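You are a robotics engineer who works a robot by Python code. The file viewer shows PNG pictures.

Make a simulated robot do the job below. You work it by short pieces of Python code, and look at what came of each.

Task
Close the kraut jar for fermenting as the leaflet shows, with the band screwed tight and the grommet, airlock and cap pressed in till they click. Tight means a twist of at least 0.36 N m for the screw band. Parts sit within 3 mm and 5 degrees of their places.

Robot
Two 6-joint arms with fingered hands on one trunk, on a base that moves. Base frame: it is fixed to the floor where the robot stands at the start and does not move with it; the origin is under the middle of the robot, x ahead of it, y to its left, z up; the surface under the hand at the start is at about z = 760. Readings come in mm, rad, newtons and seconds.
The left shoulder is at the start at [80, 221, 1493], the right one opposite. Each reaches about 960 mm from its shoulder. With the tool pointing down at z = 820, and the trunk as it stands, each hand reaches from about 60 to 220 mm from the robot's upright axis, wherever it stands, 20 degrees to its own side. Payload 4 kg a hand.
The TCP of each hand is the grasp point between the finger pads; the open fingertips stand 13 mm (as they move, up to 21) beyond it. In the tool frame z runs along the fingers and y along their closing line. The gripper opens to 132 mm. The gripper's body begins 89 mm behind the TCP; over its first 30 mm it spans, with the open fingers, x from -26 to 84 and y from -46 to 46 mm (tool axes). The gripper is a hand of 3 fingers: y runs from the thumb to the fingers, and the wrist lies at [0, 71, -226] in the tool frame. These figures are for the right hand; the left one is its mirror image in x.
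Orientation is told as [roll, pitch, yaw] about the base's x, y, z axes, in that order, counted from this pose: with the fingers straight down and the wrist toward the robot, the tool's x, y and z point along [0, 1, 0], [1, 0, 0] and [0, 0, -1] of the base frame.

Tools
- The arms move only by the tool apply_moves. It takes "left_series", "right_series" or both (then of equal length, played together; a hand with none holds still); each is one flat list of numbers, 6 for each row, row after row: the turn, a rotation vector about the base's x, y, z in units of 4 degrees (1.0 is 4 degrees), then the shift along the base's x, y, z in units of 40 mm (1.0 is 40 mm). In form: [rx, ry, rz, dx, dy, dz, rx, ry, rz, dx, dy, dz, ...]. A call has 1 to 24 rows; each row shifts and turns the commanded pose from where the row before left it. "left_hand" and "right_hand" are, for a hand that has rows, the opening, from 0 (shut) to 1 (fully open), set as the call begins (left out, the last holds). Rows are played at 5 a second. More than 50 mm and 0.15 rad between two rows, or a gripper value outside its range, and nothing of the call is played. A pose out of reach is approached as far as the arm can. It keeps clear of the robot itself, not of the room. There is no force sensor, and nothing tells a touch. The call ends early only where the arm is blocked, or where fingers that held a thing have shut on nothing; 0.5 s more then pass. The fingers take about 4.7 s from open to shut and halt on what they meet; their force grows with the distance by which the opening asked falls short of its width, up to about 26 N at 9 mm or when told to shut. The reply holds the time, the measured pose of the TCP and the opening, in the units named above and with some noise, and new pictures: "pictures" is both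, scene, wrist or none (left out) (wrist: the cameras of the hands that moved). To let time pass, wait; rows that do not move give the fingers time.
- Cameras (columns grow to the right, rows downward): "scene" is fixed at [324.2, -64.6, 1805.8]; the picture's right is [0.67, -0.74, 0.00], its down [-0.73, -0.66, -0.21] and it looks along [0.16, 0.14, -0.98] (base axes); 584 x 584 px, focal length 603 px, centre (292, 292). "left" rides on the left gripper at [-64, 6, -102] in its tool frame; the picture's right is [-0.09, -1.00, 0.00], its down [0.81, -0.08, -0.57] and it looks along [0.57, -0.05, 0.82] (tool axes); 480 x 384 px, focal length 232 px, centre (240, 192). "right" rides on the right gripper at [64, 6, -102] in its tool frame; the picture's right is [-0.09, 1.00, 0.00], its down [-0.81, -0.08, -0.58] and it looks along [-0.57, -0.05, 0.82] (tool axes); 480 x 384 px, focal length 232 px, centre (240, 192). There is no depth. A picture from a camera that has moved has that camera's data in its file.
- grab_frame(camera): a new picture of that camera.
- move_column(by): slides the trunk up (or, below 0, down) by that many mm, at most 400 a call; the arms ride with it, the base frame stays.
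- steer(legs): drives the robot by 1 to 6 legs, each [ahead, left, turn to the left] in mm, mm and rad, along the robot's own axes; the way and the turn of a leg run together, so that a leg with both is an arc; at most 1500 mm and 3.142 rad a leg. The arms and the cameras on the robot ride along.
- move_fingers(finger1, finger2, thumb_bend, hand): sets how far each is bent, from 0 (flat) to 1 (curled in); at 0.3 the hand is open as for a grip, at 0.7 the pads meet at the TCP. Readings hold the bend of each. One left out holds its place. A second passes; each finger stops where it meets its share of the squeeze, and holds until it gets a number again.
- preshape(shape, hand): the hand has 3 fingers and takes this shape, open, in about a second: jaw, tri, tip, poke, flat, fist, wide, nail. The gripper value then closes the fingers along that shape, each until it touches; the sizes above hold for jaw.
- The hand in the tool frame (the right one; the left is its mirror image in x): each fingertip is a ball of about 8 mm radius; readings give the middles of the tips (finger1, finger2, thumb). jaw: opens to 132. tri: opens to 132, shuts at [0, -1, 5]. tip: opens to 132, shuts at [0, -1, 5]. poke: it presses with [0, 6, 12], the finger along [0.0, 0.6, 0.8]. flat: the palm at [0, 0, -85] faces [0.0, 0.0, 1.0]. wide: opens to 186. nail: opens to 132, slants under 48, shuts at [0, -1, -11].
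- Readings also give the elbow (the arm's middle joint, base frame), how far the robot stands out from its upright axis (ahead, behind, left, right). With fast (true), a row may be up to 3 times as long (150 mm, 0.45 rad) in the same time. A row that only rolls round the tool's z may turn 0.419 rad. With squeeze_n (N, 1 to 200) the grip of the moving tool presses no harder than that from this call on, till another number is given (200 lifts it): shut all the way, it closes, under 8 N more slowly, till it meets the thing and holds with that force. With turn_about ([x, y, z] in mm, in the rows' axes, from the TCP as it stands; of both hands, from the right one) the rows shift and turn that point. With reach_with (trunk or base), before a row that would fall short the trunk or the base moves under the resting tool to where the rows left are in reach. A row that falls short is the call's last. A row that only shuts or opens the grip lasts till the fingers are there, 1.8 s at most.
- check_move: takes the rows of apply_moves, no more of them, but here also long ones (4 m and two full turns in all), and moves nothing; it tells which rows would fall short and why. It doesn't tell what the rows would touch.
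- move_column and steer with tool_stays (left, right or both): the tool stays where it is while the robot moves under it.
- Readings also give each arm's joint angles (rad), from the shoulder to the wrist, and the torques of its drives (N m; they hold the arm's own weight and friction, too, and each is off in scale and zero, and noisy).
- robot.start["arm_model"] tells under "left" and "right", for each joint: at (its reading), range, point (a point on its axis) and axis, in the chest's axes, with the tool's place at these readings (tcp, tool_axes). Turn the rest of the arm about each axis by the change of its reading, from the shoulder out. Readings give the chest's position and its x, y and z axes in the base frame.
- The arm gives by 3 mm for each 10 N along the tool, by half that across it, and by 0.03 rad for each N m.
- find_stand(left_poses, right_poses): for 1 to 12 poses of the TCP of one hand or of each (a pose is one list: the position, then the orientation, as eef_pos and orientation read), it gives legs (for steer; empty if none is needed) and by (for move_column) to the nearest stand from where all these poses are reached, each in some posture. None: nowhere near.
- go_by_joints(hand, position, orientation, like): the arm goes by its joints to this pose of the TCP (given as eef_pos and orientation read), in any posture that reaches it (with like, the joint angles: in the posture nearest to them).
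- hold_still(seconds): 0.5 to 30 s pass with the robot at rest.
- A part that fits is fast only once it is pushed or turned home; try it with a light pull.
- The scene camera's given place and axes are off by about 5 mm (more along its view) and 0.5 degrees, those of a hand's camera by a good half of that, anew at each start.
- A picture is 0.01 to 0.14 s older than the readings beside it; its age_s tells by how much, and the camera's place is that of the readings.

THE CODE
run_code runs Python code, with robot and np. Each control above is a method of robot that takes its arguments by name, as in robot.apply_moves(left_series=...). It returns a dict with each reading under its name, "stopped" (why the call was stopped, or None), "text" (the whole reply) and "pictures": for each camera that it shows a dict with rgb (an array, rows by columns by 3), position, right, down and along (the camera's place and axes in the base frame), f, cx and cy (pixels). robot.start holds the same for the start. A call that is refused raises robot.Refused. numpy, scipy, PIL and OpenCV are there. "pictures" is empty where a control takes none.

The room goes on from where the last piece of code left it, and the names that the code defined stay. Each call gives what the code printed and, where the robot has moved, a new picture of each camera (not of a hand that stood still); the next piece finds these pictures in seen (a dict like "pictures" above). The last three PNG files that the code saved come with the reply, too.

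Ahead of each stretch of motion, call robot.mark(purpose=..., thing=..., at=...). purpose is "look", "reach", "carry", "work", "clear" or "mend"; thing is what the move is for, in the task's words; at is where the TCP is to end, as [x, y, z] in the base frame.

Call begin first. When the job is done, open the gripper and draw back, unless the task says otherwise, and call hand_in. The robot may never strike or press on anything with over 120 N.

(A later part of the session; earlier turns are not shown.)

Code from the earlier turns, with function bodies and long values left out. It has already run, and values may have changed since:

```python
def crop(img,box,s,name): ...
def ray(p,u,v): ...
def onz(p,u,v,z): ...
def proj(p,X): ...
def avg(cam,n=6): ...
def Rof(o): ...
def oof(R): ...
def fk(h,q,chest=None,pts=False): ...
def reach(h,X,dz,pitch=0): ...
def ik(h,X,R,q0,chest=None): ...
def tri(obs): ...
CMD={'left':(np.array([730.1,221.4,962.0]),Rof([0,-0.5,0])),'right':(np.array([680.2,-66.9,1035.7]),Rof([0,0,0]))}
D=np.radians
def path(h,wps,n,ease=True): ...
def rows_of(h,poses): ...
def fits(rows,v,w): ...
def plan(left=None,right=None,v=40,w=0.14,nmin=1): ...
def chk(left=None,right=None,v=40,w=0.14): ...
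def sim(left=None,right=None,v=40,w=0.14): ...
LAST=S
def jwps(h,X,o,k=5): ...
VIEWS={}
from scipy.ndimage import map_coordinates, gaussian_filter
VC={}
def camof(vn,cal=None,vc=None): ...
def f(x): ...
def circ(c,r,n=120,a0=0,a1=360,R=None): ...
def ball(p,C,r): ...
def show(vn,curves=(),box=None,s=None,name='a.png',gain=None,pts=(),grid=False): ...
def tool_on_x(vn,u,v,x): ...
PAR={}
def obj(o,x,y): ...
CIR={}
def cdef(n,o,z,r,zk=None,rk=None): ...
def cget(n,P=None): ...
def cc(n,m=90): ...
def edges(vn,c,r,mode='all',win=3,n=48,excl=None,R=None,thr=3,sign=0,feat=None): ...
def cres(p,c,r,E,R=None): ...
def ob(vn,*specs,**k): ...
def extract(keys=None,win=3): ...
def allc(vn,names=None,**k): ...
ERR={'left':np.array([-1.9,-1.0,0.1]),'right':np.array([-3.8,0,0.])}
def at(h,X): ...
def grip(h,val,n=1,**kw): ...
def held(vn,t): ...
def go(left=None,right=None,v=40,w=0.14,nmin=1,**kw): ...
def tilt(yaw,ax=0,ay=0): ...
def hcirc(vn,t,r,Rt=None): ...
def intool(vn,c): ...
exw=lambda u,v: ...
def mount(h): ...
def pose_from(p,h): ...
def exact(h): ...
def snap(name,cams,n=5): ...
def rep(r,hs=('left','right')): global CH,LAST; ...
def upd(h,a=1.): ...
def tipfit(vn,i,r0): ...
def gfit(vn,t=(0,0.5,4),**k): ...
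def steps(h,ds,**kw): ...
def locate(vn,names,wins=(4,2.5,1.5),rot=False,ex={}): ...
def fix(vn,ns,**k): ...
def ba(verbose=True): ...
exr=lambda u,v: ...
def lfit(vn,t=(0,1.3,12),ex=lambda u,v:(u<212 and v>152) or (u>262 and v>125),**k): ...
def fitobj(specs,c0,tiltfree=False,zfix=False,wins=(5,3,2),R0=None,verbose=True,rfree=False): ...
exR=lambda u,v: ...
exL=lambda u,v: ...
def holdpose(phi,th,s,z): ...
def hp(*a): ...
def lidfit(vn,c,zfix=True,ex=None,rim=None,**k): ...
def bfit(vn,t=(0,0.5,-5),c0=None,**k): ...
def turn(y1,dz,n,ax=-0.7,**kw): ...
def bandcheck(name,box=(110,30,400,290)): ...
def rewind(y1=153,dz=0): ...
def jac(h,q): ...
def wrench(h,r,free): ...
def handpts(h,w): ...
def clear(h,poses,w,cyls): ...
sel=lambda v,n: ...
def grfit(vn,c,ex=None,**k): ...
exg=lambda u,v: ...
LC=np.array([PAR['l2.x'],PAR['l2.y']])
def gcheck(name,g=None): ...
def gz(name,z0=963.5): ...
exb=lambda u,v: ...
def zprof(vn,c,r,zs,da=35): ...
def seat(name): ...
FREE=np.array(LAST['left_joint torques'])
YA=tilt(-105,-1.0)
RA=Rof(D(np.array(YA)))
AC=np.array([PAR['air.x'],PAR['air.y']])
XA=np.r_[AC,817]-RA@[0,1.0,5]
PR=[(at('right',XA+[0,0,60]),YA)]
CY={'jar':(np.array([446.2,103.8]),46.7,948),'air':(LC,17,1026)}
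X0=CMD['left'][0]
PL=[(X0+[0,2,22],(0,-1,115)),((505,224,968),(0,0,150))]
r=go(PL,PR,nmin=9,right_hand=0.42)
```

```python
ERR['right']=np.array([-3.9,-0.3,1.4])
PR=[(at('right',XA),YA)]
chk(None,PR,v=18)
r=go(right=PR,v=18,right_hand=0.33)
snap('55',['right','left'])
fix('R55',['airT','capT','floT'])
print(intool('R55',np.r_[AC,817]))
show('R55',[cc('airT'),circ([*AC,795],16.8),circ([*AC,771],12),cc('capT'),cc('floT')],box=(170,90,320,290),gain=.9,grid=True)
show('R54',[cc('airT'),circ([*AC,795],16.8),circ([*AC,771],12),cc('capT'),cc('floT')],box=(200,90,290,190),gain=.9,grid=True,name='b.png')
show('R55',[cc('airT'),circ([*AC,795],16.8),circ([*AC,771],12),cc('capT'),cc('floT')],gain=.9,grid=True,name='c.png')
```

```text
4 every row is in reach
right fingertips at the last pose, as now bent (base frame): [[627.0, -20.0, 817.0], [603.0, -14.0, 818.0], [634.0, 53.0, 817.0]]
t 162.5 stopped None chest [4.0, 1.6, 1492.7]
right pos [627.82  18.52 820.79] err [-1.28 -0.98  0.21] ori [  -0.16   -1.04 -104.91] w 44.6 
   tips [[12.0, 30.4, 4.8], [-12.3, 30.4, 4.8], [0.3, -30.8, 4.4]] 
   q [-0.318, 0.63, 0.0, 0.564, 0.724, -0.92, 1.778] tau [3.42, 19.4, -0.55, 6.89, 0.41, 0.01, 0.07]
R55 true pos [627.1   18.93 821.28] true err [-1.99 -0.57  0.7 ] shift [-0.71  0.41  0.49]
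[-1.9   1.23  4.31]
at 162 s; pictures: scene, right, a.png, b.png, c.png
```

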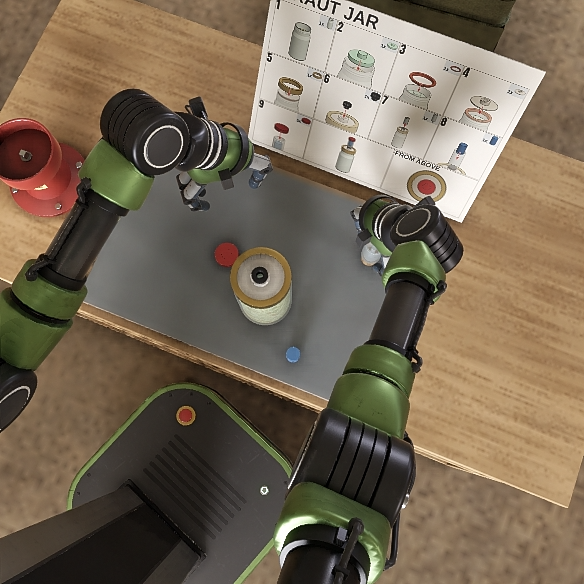

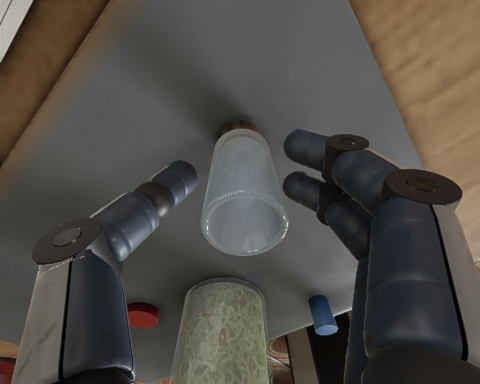

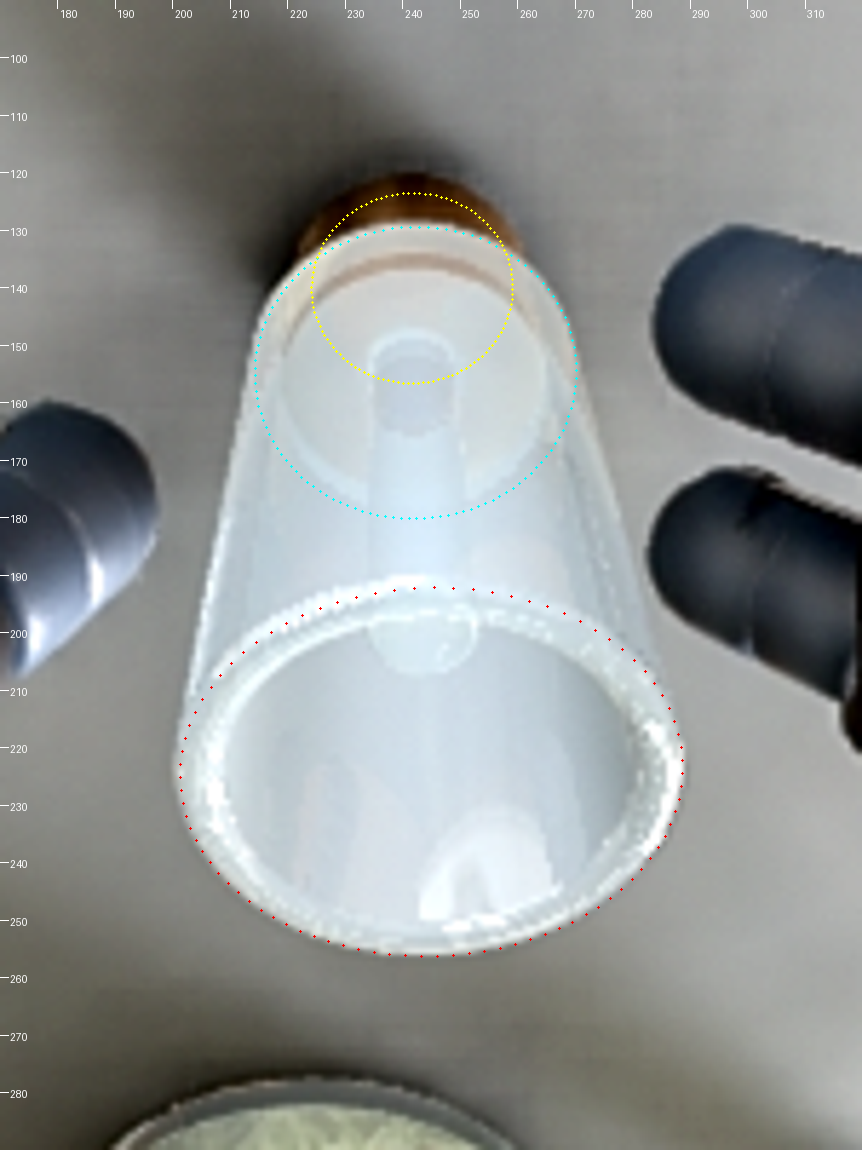

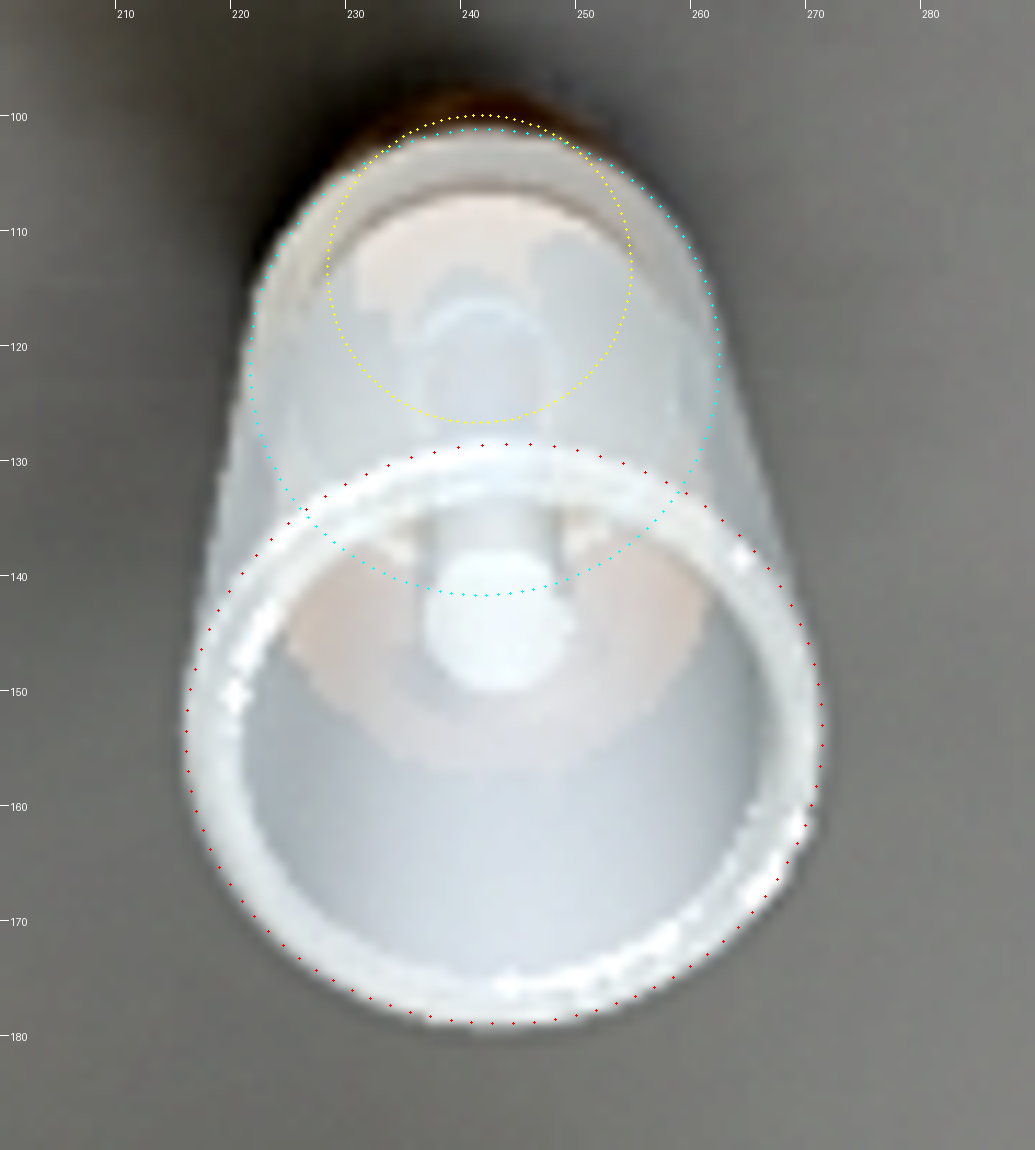

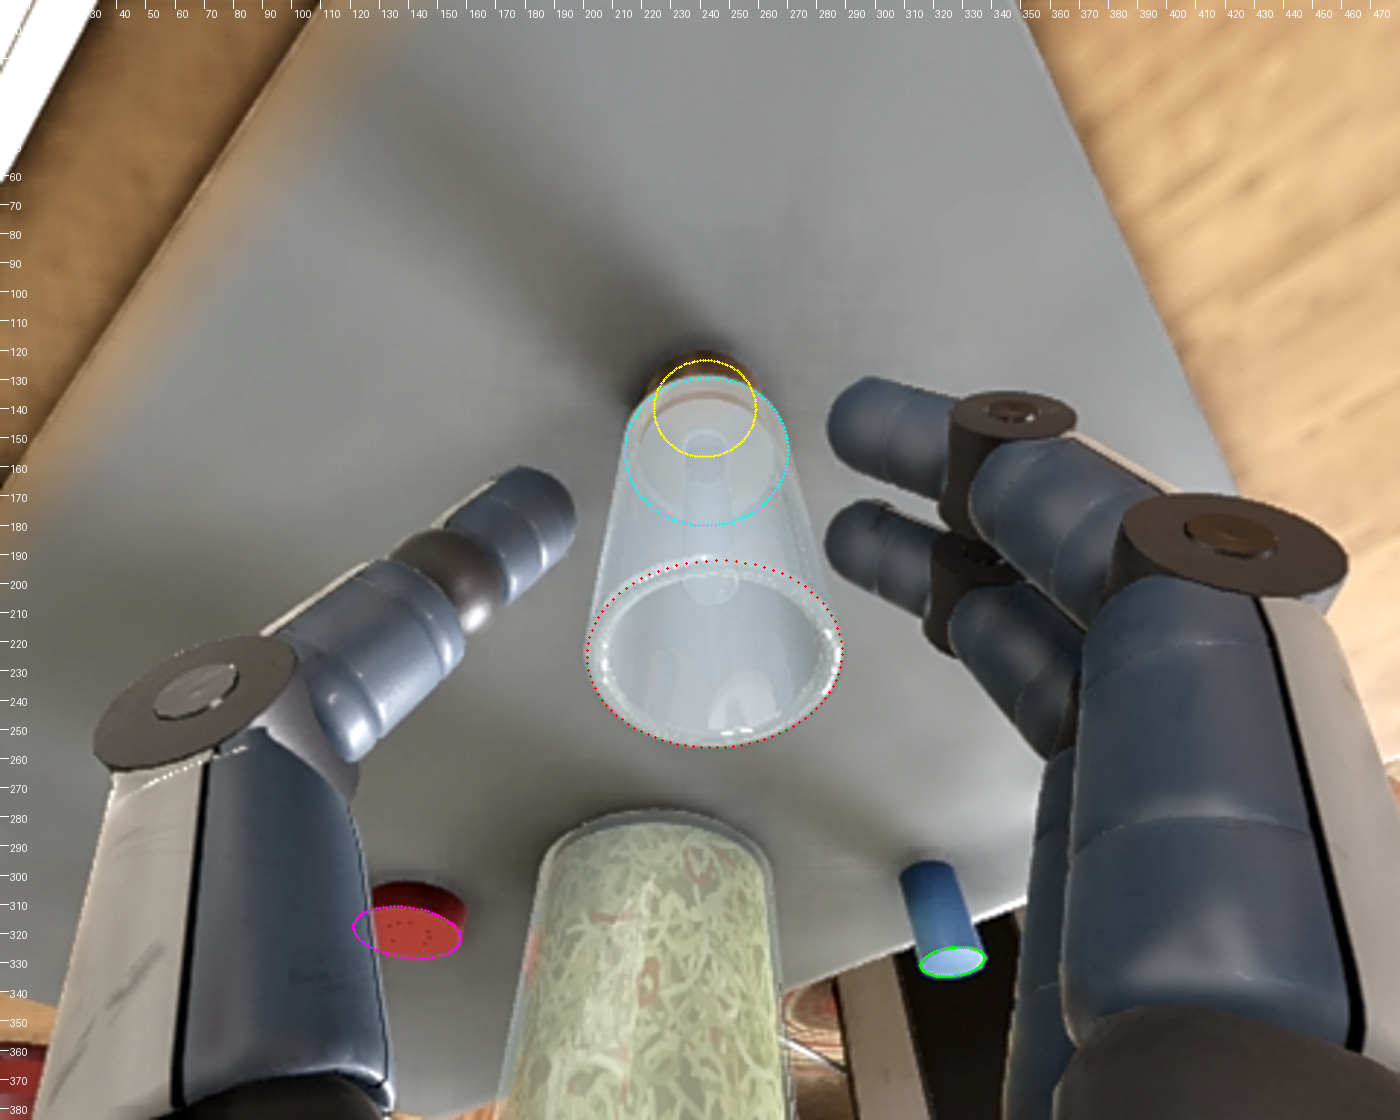

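```python
r=steps('right',[(-1.85,0.6,0)],right_hand=0.0,squeeze_n=6)
r=grip('right',0.0)
r=grip('right',0.0,squeeze_n=18)
snap('56',['right'])
fix('R56',['capT','floT'])
HA=61.3
def afit(vn,c0,R0=None,wins=(4,2.5,1.5),extra=()):
    F=fitobj([(vn,0,16.8,'far',dict(n=72,thr=1.5)),(vn,0,16.8,'near',dict(n=48,thr=1.5,win=2)),(vn,-HA,16.8,'near',dict(n=72,thr=1.5))]+list(extra),c0,tiltfree=True,wins=wins,R0=R0)
    p=VIEWS[vn]; ax=F['R'][:,2]
    print('top in tool',intool(vn,F['c']),'axis base deg',np.degrees(ax[:2]),'axis tool deg',np.degrees((p['R'].T@ax)[:2]))
    return F
F0=afit('R55',np.r_[AC,856.05])
F=afit('R56',np.r_[AC,856.05])
show('R56',F['curves'],box=(170,90,320,290),gain=.9,grid=True,pts=F['E']['R56'])
```

```text
t 163.2 stopped None chest [3.7, 1.5, 1492.7]
right pos [625.15  19.35 820.27] err [-2.09 -0.75 -0.31] ori [  -0.15   -1.09 -105.02] w 30.0 
   tips [[11.8, 22.5, 5.2], [-12.3, 21.8, 5.1], [-0.3, -24.2, 4.5]] 
   q [-0.319, 0.616, 0.0, 0.586, 0.719, -0.925, 1.787] tau [2.97, 20.59, -0.16, 6.08, 0.5, -0.03, -0.07]
t 163.8 stopped None chest [3.9, 1.6, 1492.7]
right pos [625.33  19.42 820.38] err [-1.92 -0.68 -0.2 ] ori [  -0.16   -1.1  -105.  ] w 27.6 
   tips [[12.2, 21.2, 4.4], [-10.7, 21.2, 5.4], [0.4, -23.8, 4.5]] 
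   q [-0.319, 0.616, 0.0, 0.586, 0.719, -0.927, 1.787] tau [2.77, 19.69, -0.37, 6.93, 0.51, 0.04, 0.0]
t 164.6 stopped None chest [3.9, 1.6, 1492.7]
right pos [625.34  19.34 820.37] err [-1.9  -0.77 -0.21] ori [  -0.15   -1.09 -105.  ] w 27.3 
   tips [[12.2, 21.2, 4.4], [-10.7, 21.2, 5.4], [0.6, -21.5, 3.2]] 
   q [-0.319, 0.616, 0.0, 0.586, 0.719, -0.925, 1.787] tau [3.07, 19.54, -0.28, 6.82, 0.54, 0.03, -0.05]
R56 true pos [624.96  19.27 820.92] true err [-2.29 -0.84  0.34] shift [-0.39 -0.07  0.55]
fit [625.65  18.04 856.37   0.23   0.07  -0.  ] [(40, -0.01, 0.25), (9, 0.09, 0.82), (24, 0.05, 0.1)]
top in tool [ -1.27   1.87 -35.06] axis base deg [ 0.07 -0.23] axis tool deg [-0.04  1.25]
fit [625.59  15.81 857.11   2.    -0.13  -0.  ] [(40, 0.0, 0.29), (16, 0.11, 0.53), (24, 0.02, 0.11)]
top in tool [  1.41   3.86 -36.12] axis base deg [-0.13 -2.  ] axis tool deg [0.24 3.06]
at 165 s; pictures: scene, right, a.png
```

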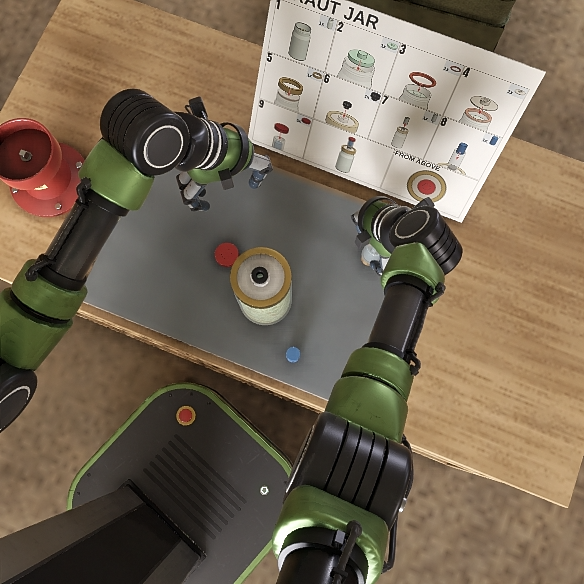

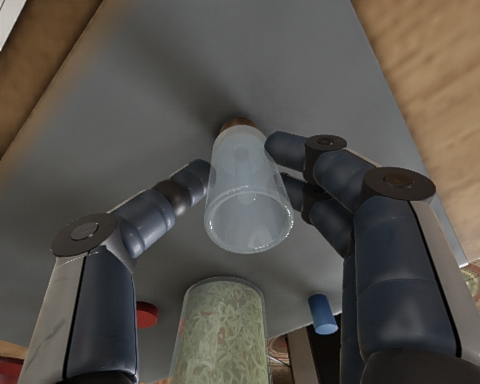

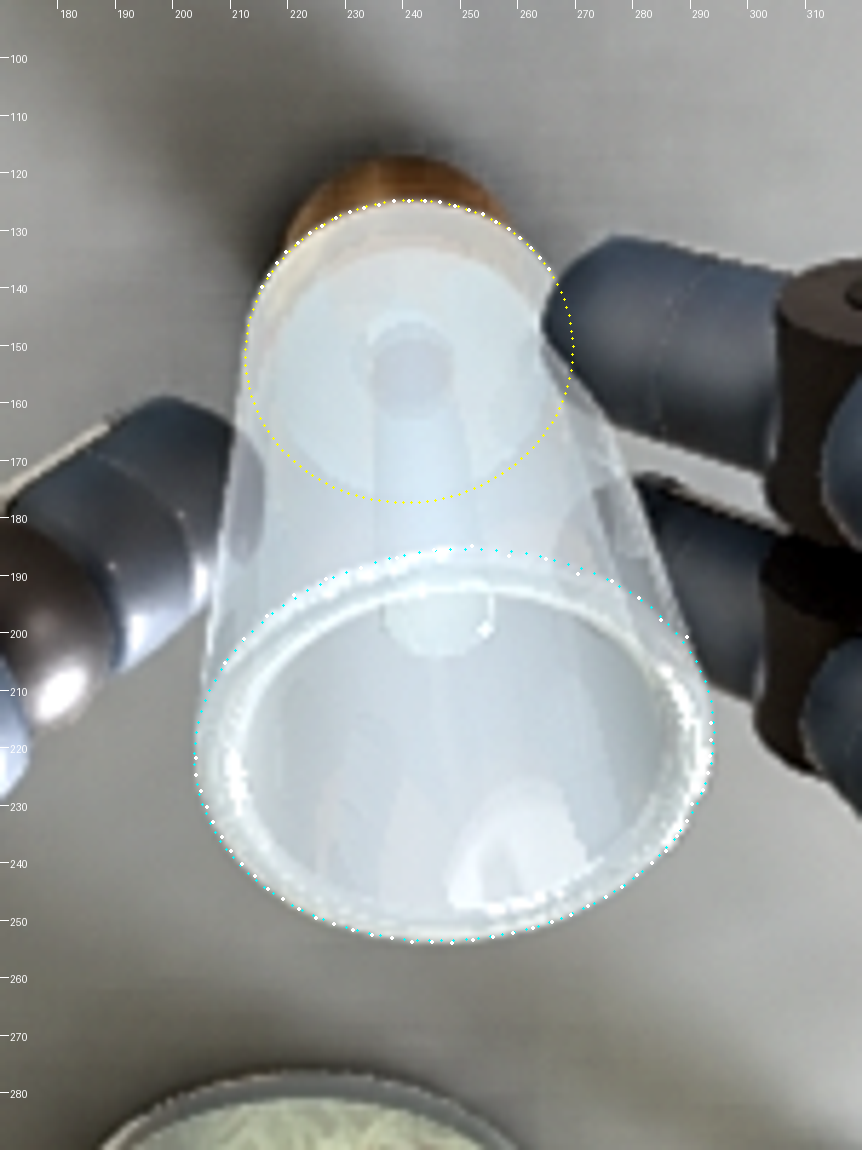

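```python
robot.mark(purpose='carry',thing='airlock',at=[445,106,990])
r=steps('right',[(0.03*d,-0.015*d,d) for d in (1.5,3,5,8,9,9)])
snap('57',['right','left'])
fix('R57',['capT','floT'])
F=afit('R57',held('R57',[1.41,3.86,-36.12]),R0=F['R'])
show('R57',F['curves']+[circ([*AC,771],14)],box=(170,70,320,270),gain=.9,grid=True,pts=F['E']['R57'])
fix('L57',['b2I:near','b2T:far','capT'])
show('L57',F['curves']+[circ([*AC,771],14)],box=(340,150,460,260),gain=.9,grid=True,name='b.png')
```

```text
t 166.4 stopped None chest [3.9, 1.6, 1492.7]
right pos [623.57  18.34 858.02] err [-4.74 -1.23  1.94] ori [  -0.1    -1.01 -104.99] w 26.8 
   tips [[12.2, 19.6, 4.9], [-12.0, 19.3, 4.7], [0.6, -21.5, 3.2]] 
   q [-0.319, 0.531, 0.0, 0.848, 0.648, -1.063, 1.92] tau [3.31, 19.66, -0.11, 6.73, 0.47, -0.03, 0.03]
R57 true pos [623.92  18.42 857.73] true err [-4.39 -1.15  1.65] shift [ 0.36  0.08 -0.29]
fit [624.16  15.33 893.86  -0.18  -0.68  -0.  ] [(40, 0.02, 0.23), (13, 0.18, 0.46), (23, 0.05, 0.44)]
top in tool [  0.97   3.56 -36.08] axis base deg [-0.81 -1.82] axis tool deg [-0.41  2.97]
L57 true pos [507.75 223.66 969.14] true err [ 2.75 -0.34  1.14] shift [ 1.33 -0.15 -0.12]
at 166 s; pictures: scene, right, a.png, b.png
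```

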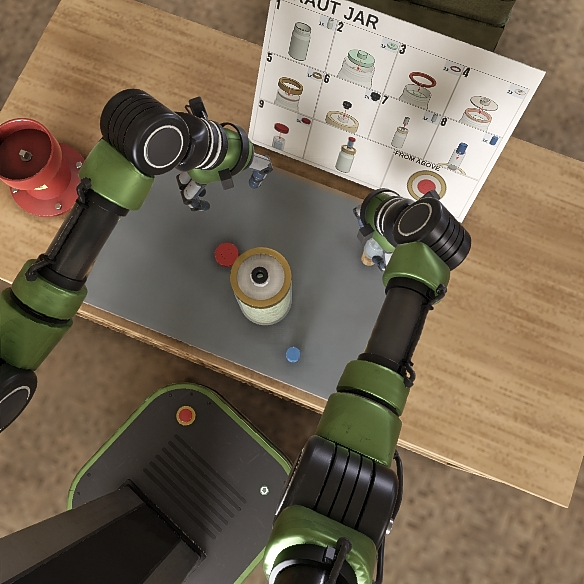

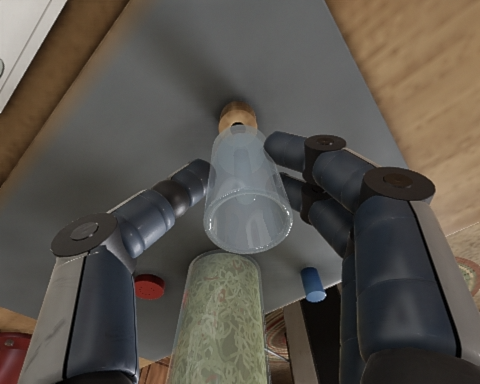

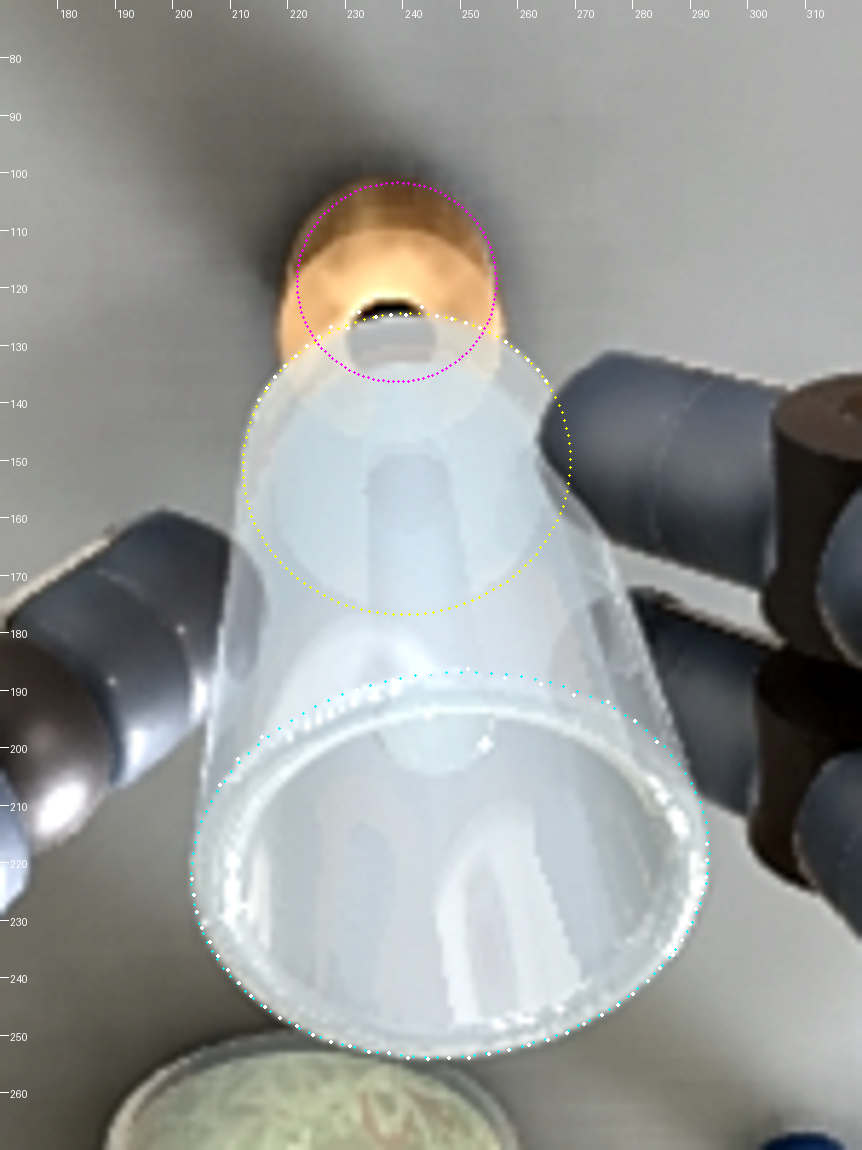

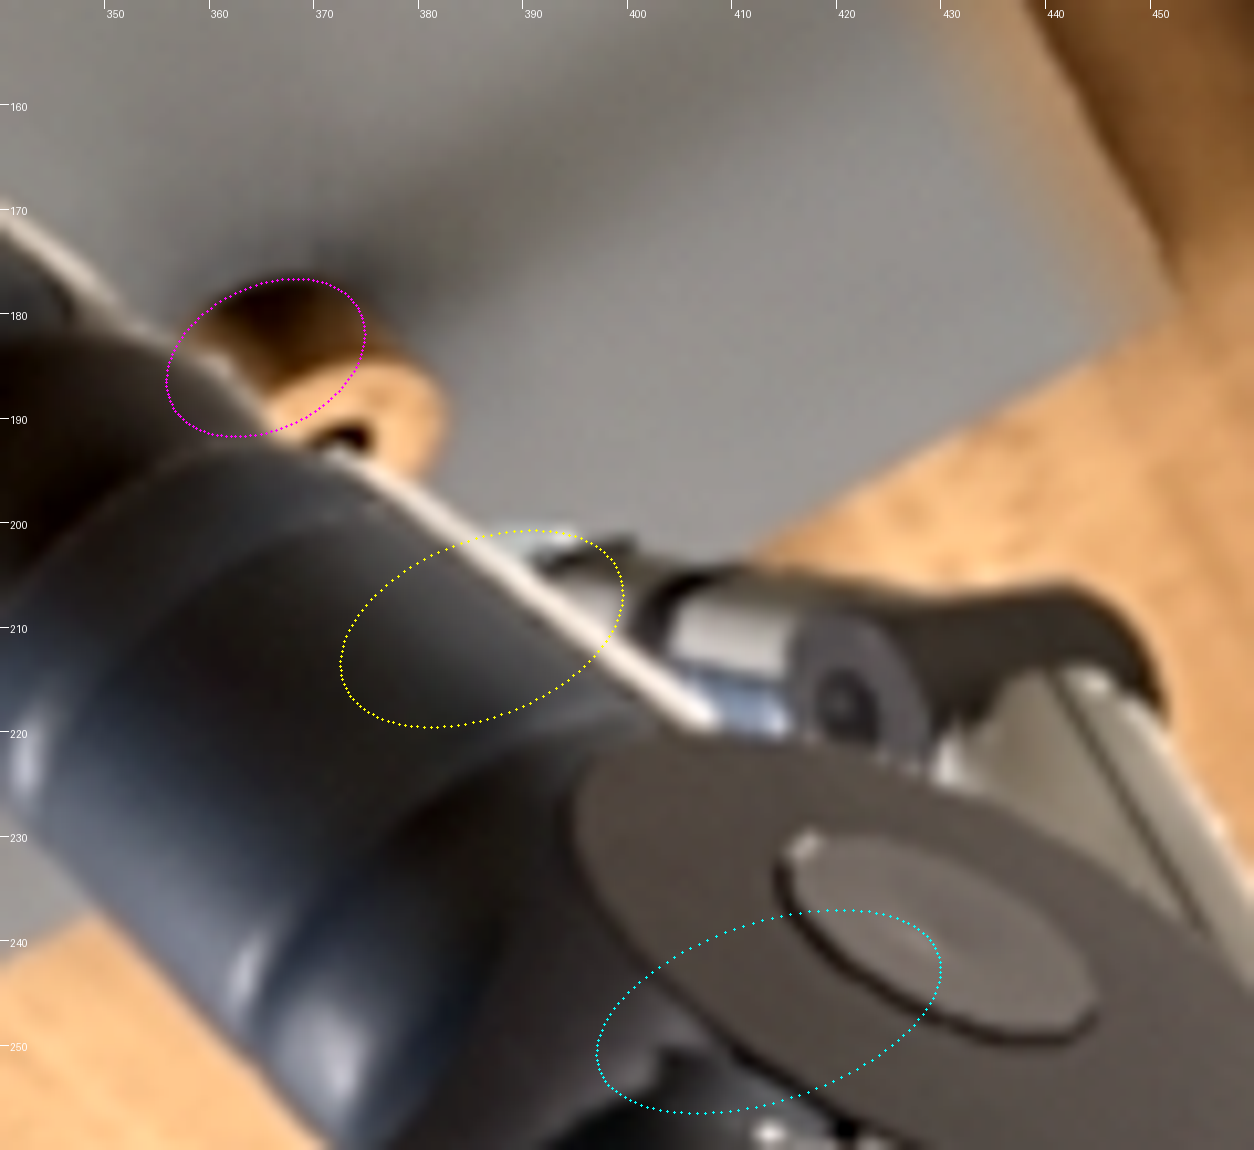

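```python
ta=np.array([0.7,3.56,-36.1]); 
YA2=tilt(-108,-2.85,-0.2); RA2=Rof(D(np.array(YA2))); print(np.degrees(RA2.T@[0,0,1])[:2])
ERR['right']=np.array([-4,-1,1.4])
XH=np.r_[LC,962.5+8+24+HA]-RA2@ta; print(XH)
X0=CMD['right'][0]
PR=[((612,27,960),YA),((510,75,1024),YA2),(at('right',XH),YA2)]
chk(None,PR,v=30)
r=go(right=PR,v=30)
snap('58',['right','left','scene'])
fix('L58',['b2I:near','b2T:near','capT'])
exa=lambda u,v:(200<u<280 and v>120) or (u>=280 and v>125) or (u<=200 and v>150)
fix('R58',['b2I:near','capT'],ex={'b2I':exa})
F=afit('R58',held('R58',ta))
show('R58',F['curves']+[cc('g2top'),cc('b2I'),cc('b2T'),cc('capT'),cc('floT')],box=(130,40,360,270),gain=.9,grid=True,pts=F['E']['R58'])
show('L58',F['curves']+[cc('g2top'),cc('b2I'),circ(F['c']-F['R'][:,2]*(HA+24),4.3)],box=(180,260,290,384),gain=.9,grid=True,name='b.png')
```

```text
[-0.2   2.85]
[ 444.88  105.81 1019.57]
14 every row is in reach
right fingertips at the last pose, as now bent (base frame): [[449.0, 82.0, 1015.0], [426.0, 89.0, 1016.0], [450.0, 125.0, 1015.0]]
t 170.4 stopped None chest [2.1, 0.9, 1492.4]
right pos [ 442.86  103.12 1019.29] err [-6.02 -3.68  1.12] ori [  -0.5    -3.06 -108.04] w 26.9 
   tips [[12.2, 19.6, 4.9], [-12.0, 19.3, 4.7], [0.6, -21.5, 3.2]] 
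   q [-0.66, 0.197, 0.0, 1.831, 0.353, -1.478, 2.615] tau [2.81, 13.42, 0.03, 7.16, 0.36, 0.4, -0.06]
L58 true pos [507.65 223.85 969.47] true err [ 2.65 -0.15  1.47] shift [ 1.39 -0.06  0.1 ]
R58 true pos [ 442.2   102.46 1023.09] true err [-6.67 -4.34  4.92] shift [-0.65 -0.66  3.81]
fit [ 442.89  100.95 1059.16   -0.46    0.07   -0.  ] [(40, 0.01, 0.18), (15, 0.02, 0.31), (24, 0.12, 0.16)]
top in tool [  0.81   3.14 -35.96] axis base deg [0.07 0.46] axis tool deg [-0.57  2.59]
at 170 s; pictures: scene, right, a.png, b.png
```

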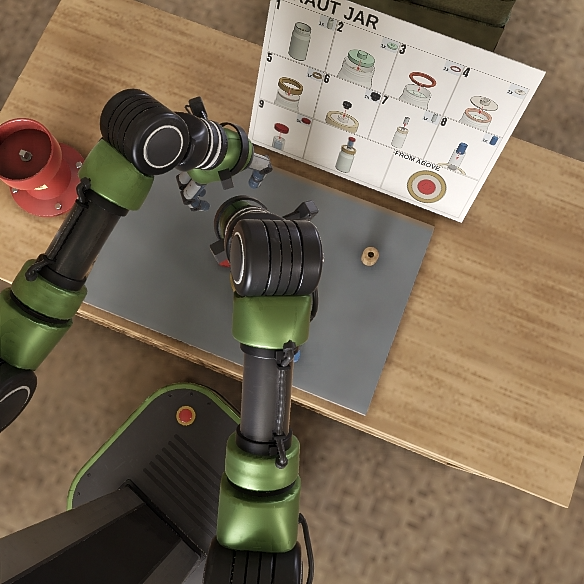

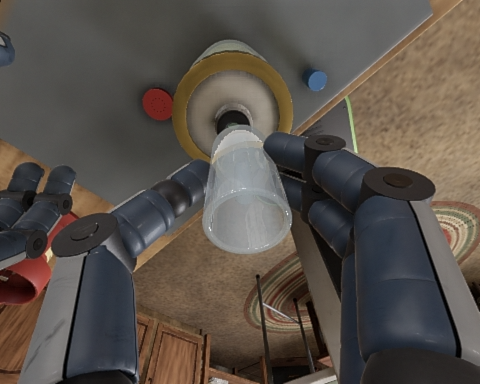

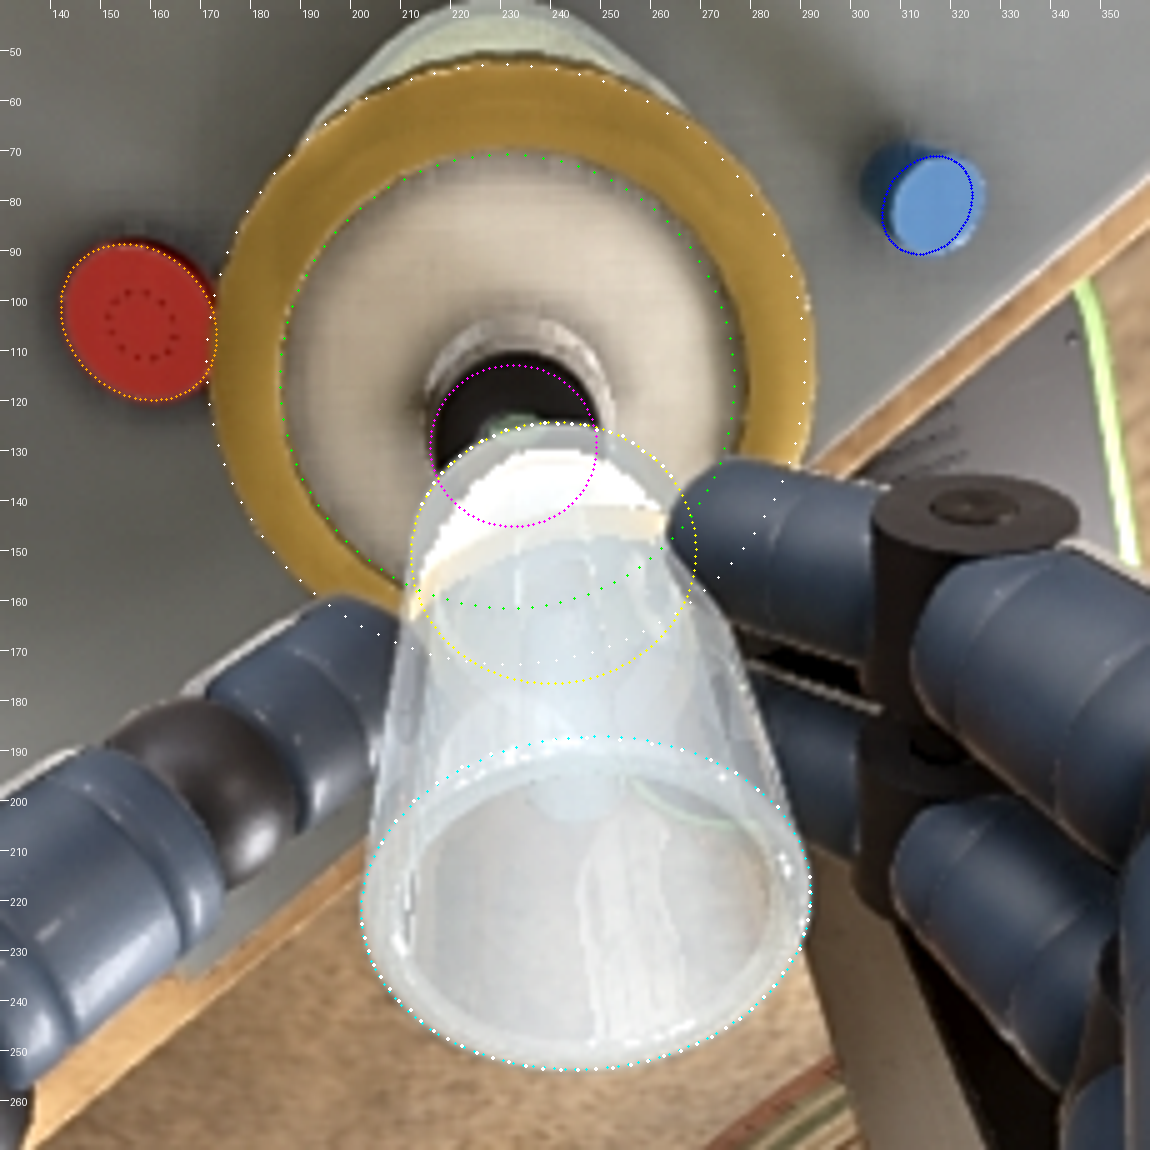

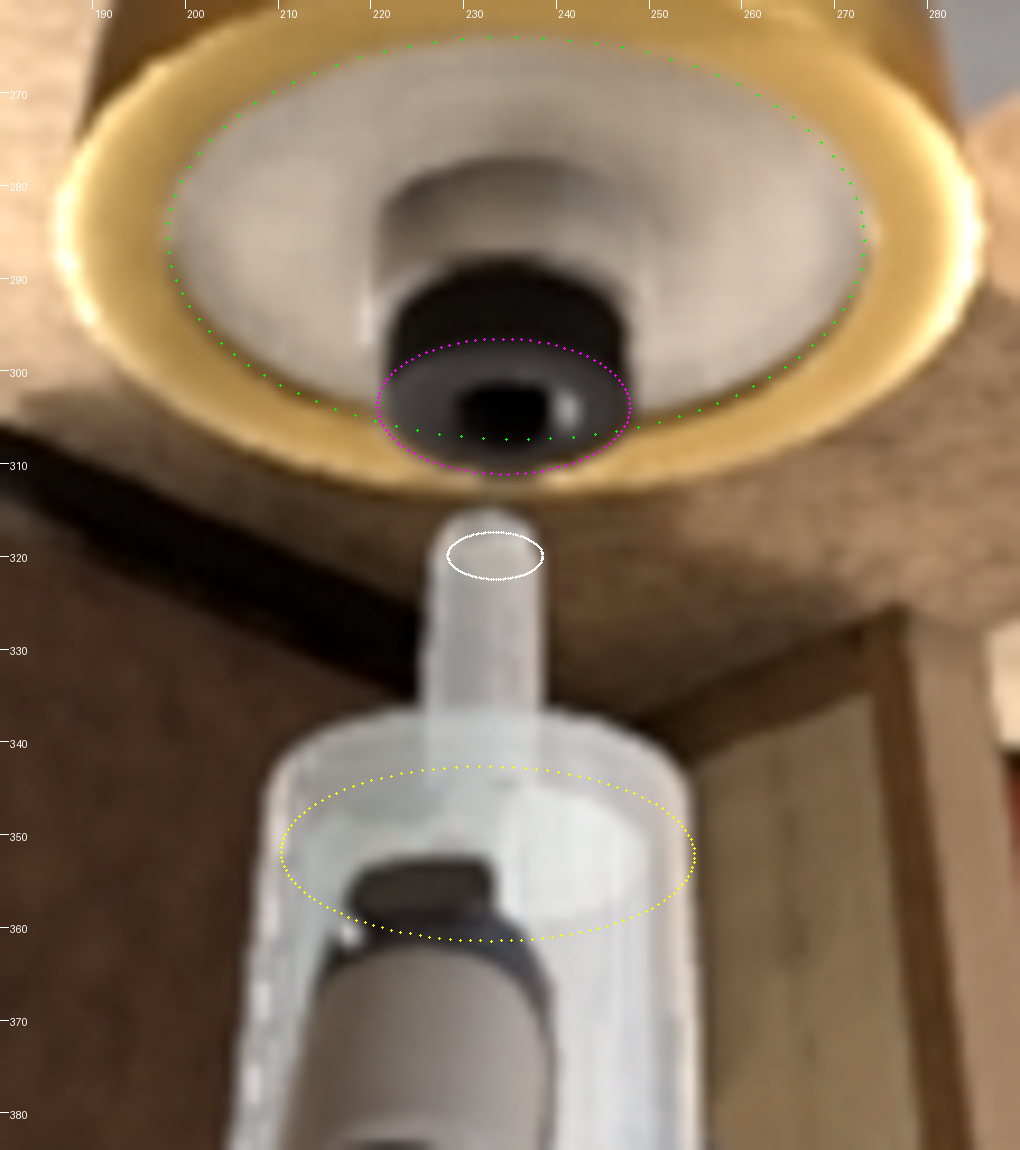

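```python
def fixR(vn):
    exa=lambda u,v:(205<u<275 and v>120) or (u>=275 and v>125) or (u<=205 and v>152)
    exT=lambda u,v:exa(u,v) or v<115 or (u<200 and v<125)
    return fix(vn,['b2I','b2T','capT','floT:far'],ex={'b2I':exa,'b2T':exT},rot=True)
fixR('R58'); print(VC['R58'])
F=afit('R58',held('R58',ta))
def sides(vn,c,ax,r,hs,win=3):
    """lateral offset (mm, to the picture's right) and radius of a cylinder's silhouette at heights hs along ax"""
    p=camof(vn); img=p['rgb'].astype(float); out=[]
    for hh in hs:
        P=c+ax*hh; d=P-p['position']; lat=np.cross(ax,d); lat/=np.linalg.norm(lat); lat*=np.sign(lat@p['right'])
        es=[]
        for sg in (-1,1):
            ts=np.arange(r-win,r+win,.05); pr=0
            for k in (-.7,0,.7):
                U=proj(p,P+ax*k+sg*ts[:,None]*lat)-.5
                pr=pr+np.stack([map_coordinates(img[...,j],[U[:,1],U[:,0]],order=1,mode='nearest') for j in range(3)],1)
            m=np.linalg.norm(gaussian_filter(pr,(9,0),order=(1,0),mode='nearest'),axis=1); es.append(sg*ts[np.argmax(m)])
        out.append((hh,np.mean(es),(es[1]-es[0])/2))
    return np.array(out),lat
Z=np.array([0,0,1.])
print(sides('L58',np.r_[LC,0],Z,11.5,[956.5,958,960,962]))
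print(sides('L58',np.r_[LC-[1.5,0],0],Z,5,[973,976,979,982],2.5))
print(sides('L58',np.r_[LC-[1.5,0],0],Z,17,[996,1000,1005,1010,1015]))
print('tip',F['c']-F['R'][:,2]*(HA+23),'bottom',F['c']-F['R'][:,2]*HA)
show('R58',F['curves']+[cc('g2top'),cc('b2I'),cc('b2T'),cc('capT'),cc('floT'),circ([*LC,954.8],11.8),cc('l2T')],box=(130,40,360,270),gain=.9,grid=True,pts=F['E']['R58'])
show('L58',F['curves']+[cc('g2top'),cc('b2I'),circ(F['c']-F['R'][:,2]*(HA+23),4.3)],box=(180,260,290,384),gain=.9,grid=True,name='b.png')
```

```text
R58 true pos [ 441.33  103.39 1018.5 ] true err [-7.55 -3.42  0.33] shift [-1.53  0.26 -0.79]
[ 0.32  0.76  1.53  0.83 -1.76 -2.3 ]
fit [ 442.14  101.96 1054.53   -0.36   -0.     -0.  ] [(40, 0.03, 0.19), (15, 0.03, 0.32), (24, 0.05, 0.16)]
top in tool [  0.91   3.02 -35.93] axis base deg [-0.    0.36] axis tool deg [-0.61  2.71]
(array([[956.5 ,   0.2 ,  11.7 ],
       [958.  ,   0.25,  11.7 ],
       [960.  ,   0.33,  11.88],
       [962.  ,   0.55,  11.75]]), array([ 0.9 , -0.44,  0.  ]))
(array([[973.  ,   0.02,   3.82],
       [976.  ,   0.  ,   4.75],
       [979.  ,   0.  ,   4.85],
       [982.  ,   0.  ,   4.95]]), array([ 0.89, -0.45,  0.  ]))
(array([[ 996.  ,   -0.13,   17.18],
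       [1000.  ,   -0.23,   17.18],
       [1005.  ,   -0.18,   17.18],
       [1010.  ,   -0.1 ,   17.2 ],
       [1015.  ,   -0.23,   17.08]]), array([ 0.89, -0.45,  0.  ]))
tip [442.15 101.43 970.23] bottom [442.14 101.57 993.23]
at 170 s; pictures: a.png, b.png
```

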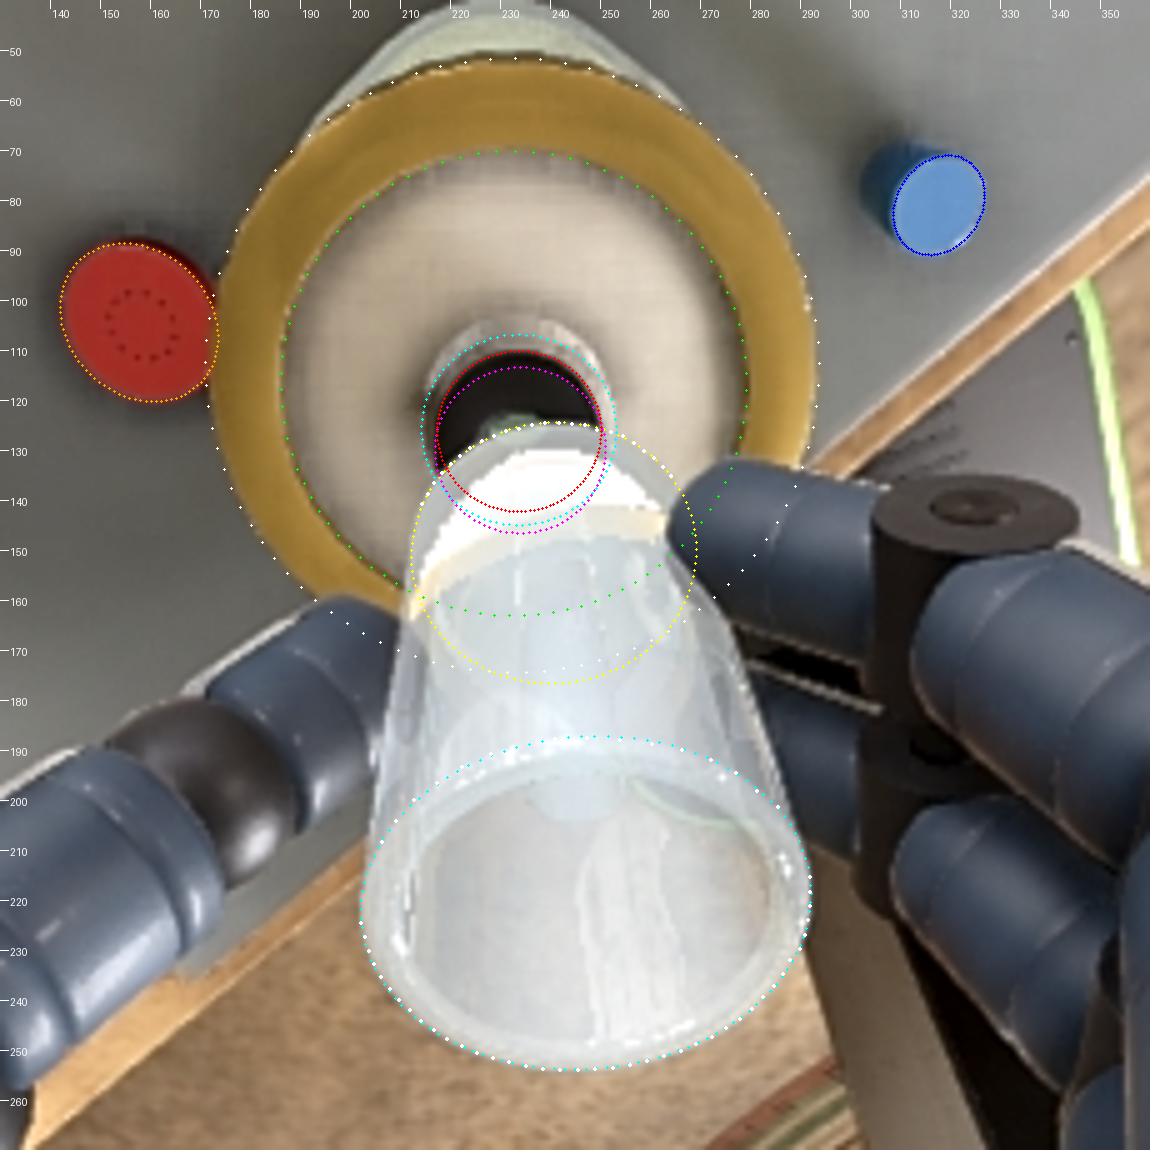

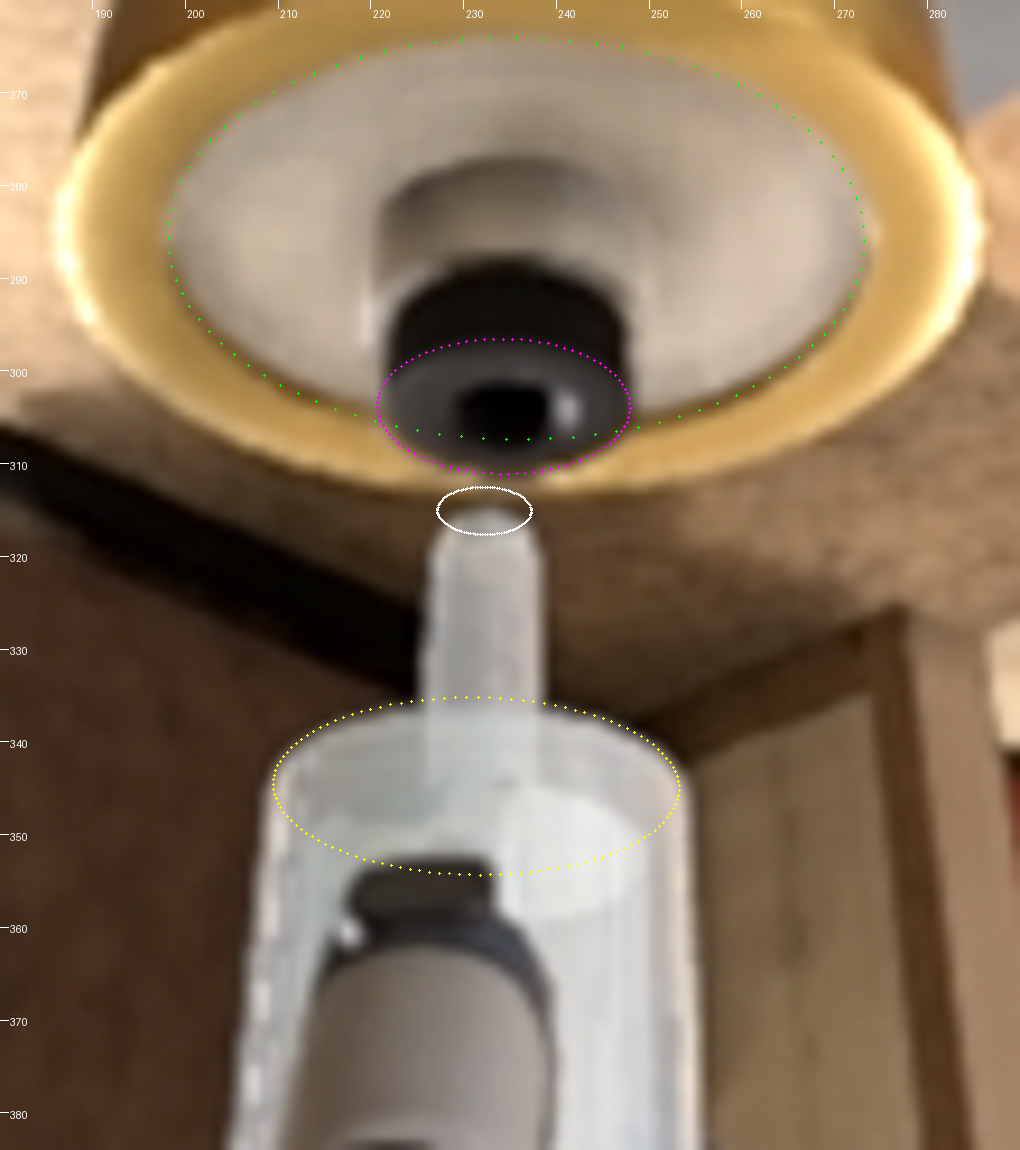

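```python
r=steps('right',[(2.2,1.9,-3.5),(0.9,0.8,-3.5)])
def acheck(name,t=None):
    snap(name,['right','left']); vl,vr='L'+name,'R'+name
    fix(vl,['b2I:near','b2T:near','capT']); fixR(vr)
    F=afit(vr,held(vr,ta if t is None else t)); ax=F['R'][:,2]
    tip=F['c']-ax*(HA+21.5); bot=F['c']-ax*HA
    print('tip',tip,'off',tip[:2]-LC,'bottom',bot)
    print(sides(vl,np.r_[LC,0],Z,11.5,[956.5,958])[0].T)
    if bot[2]>976: print(sides(vl,np.r_[LC,0],Z,5,bot[2]-np.array([16,13,10]),2.5)[0].T)
    print(sides(vl,np.r_[LC,0],Z,17,bot[2]+np.array([3,8,13,20,30]))[0].T)
    show(vr,F['curves']+[cc('g2top'),cc('b2I'),cc('b2T'),cc('capT'),cc('floT'),circ([*LC,954.8],11.8)],box=(130,40,360,270),gain=.9,grid=True)
    show(vl,F['curves']+[cc('g2top'),cc('b2I'),circ(tip,3.5)],box=(180,260,290,384),gain=.9,grid=True,name='b.png')
    return F
F=acheck('59')
```

```text
t 171.1 stopped None chest [2.3, 1.1, 1492.4]
right pos [ 445.77  107.   1012.29] err [-6.21 -2.5   1.12] ori [  -0.59   -3.09 -108.02] w 26.9 
   tips [[12.2, 19.6, 4.9], [-12.0, 19.3, 4.7], [0.6, -21.5, 3.2]] 
   q [-0.661, 0.206, 0.0, 1.799, 0.351, -1.457, 2.608] tau [2.91, 14.02, 0.24, 6.99, 0.42, 0.3, -0.18]
L59 true pos [507.72 223.94 969.29] true err [ 2.72 -0.06  1.29] shift [ 1.39 -0.06  0.02]
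R59 true pos [ 444.2  107.9 1012.1] true err [-7.78 -1.61  0.93] shift [-1.57  0.9  -0.19]
fit [ 445.24  106.41 1047.9    -0.45   -0.16   -0.  ] [(39, 0.02, 0.19), (12, 0.05, 0.16), (24, 0.06, 0.29)]
top in tool [  1.08   3.03 -35.7 ] axis base deg [-0.16  0.45] axis tool deg [-0.88  2.71]
tip [445.47 105.75 965.1 ] off [0.35 1.88] bottom [445.41 105.92 986.6 ]
[[956.5  958.  ]
 [  0.15   0.2 ]
 [ 11.65  11.7 ]]
[[970.6  973.6  976.6 ]
 [ -0.15  -0.27  -0.25]
 [  5.     4.97   5.  ]]
[[ 989.6   994.6   999.6  1006.6  1016.6 ]
 [  -0.15   -0.35   -0.45   -0.4    -0.53]
 [  17.65   17.6    17.6    17.65   17.78]]
at 171 s; pictures: scene, right, a.png, b.png
```

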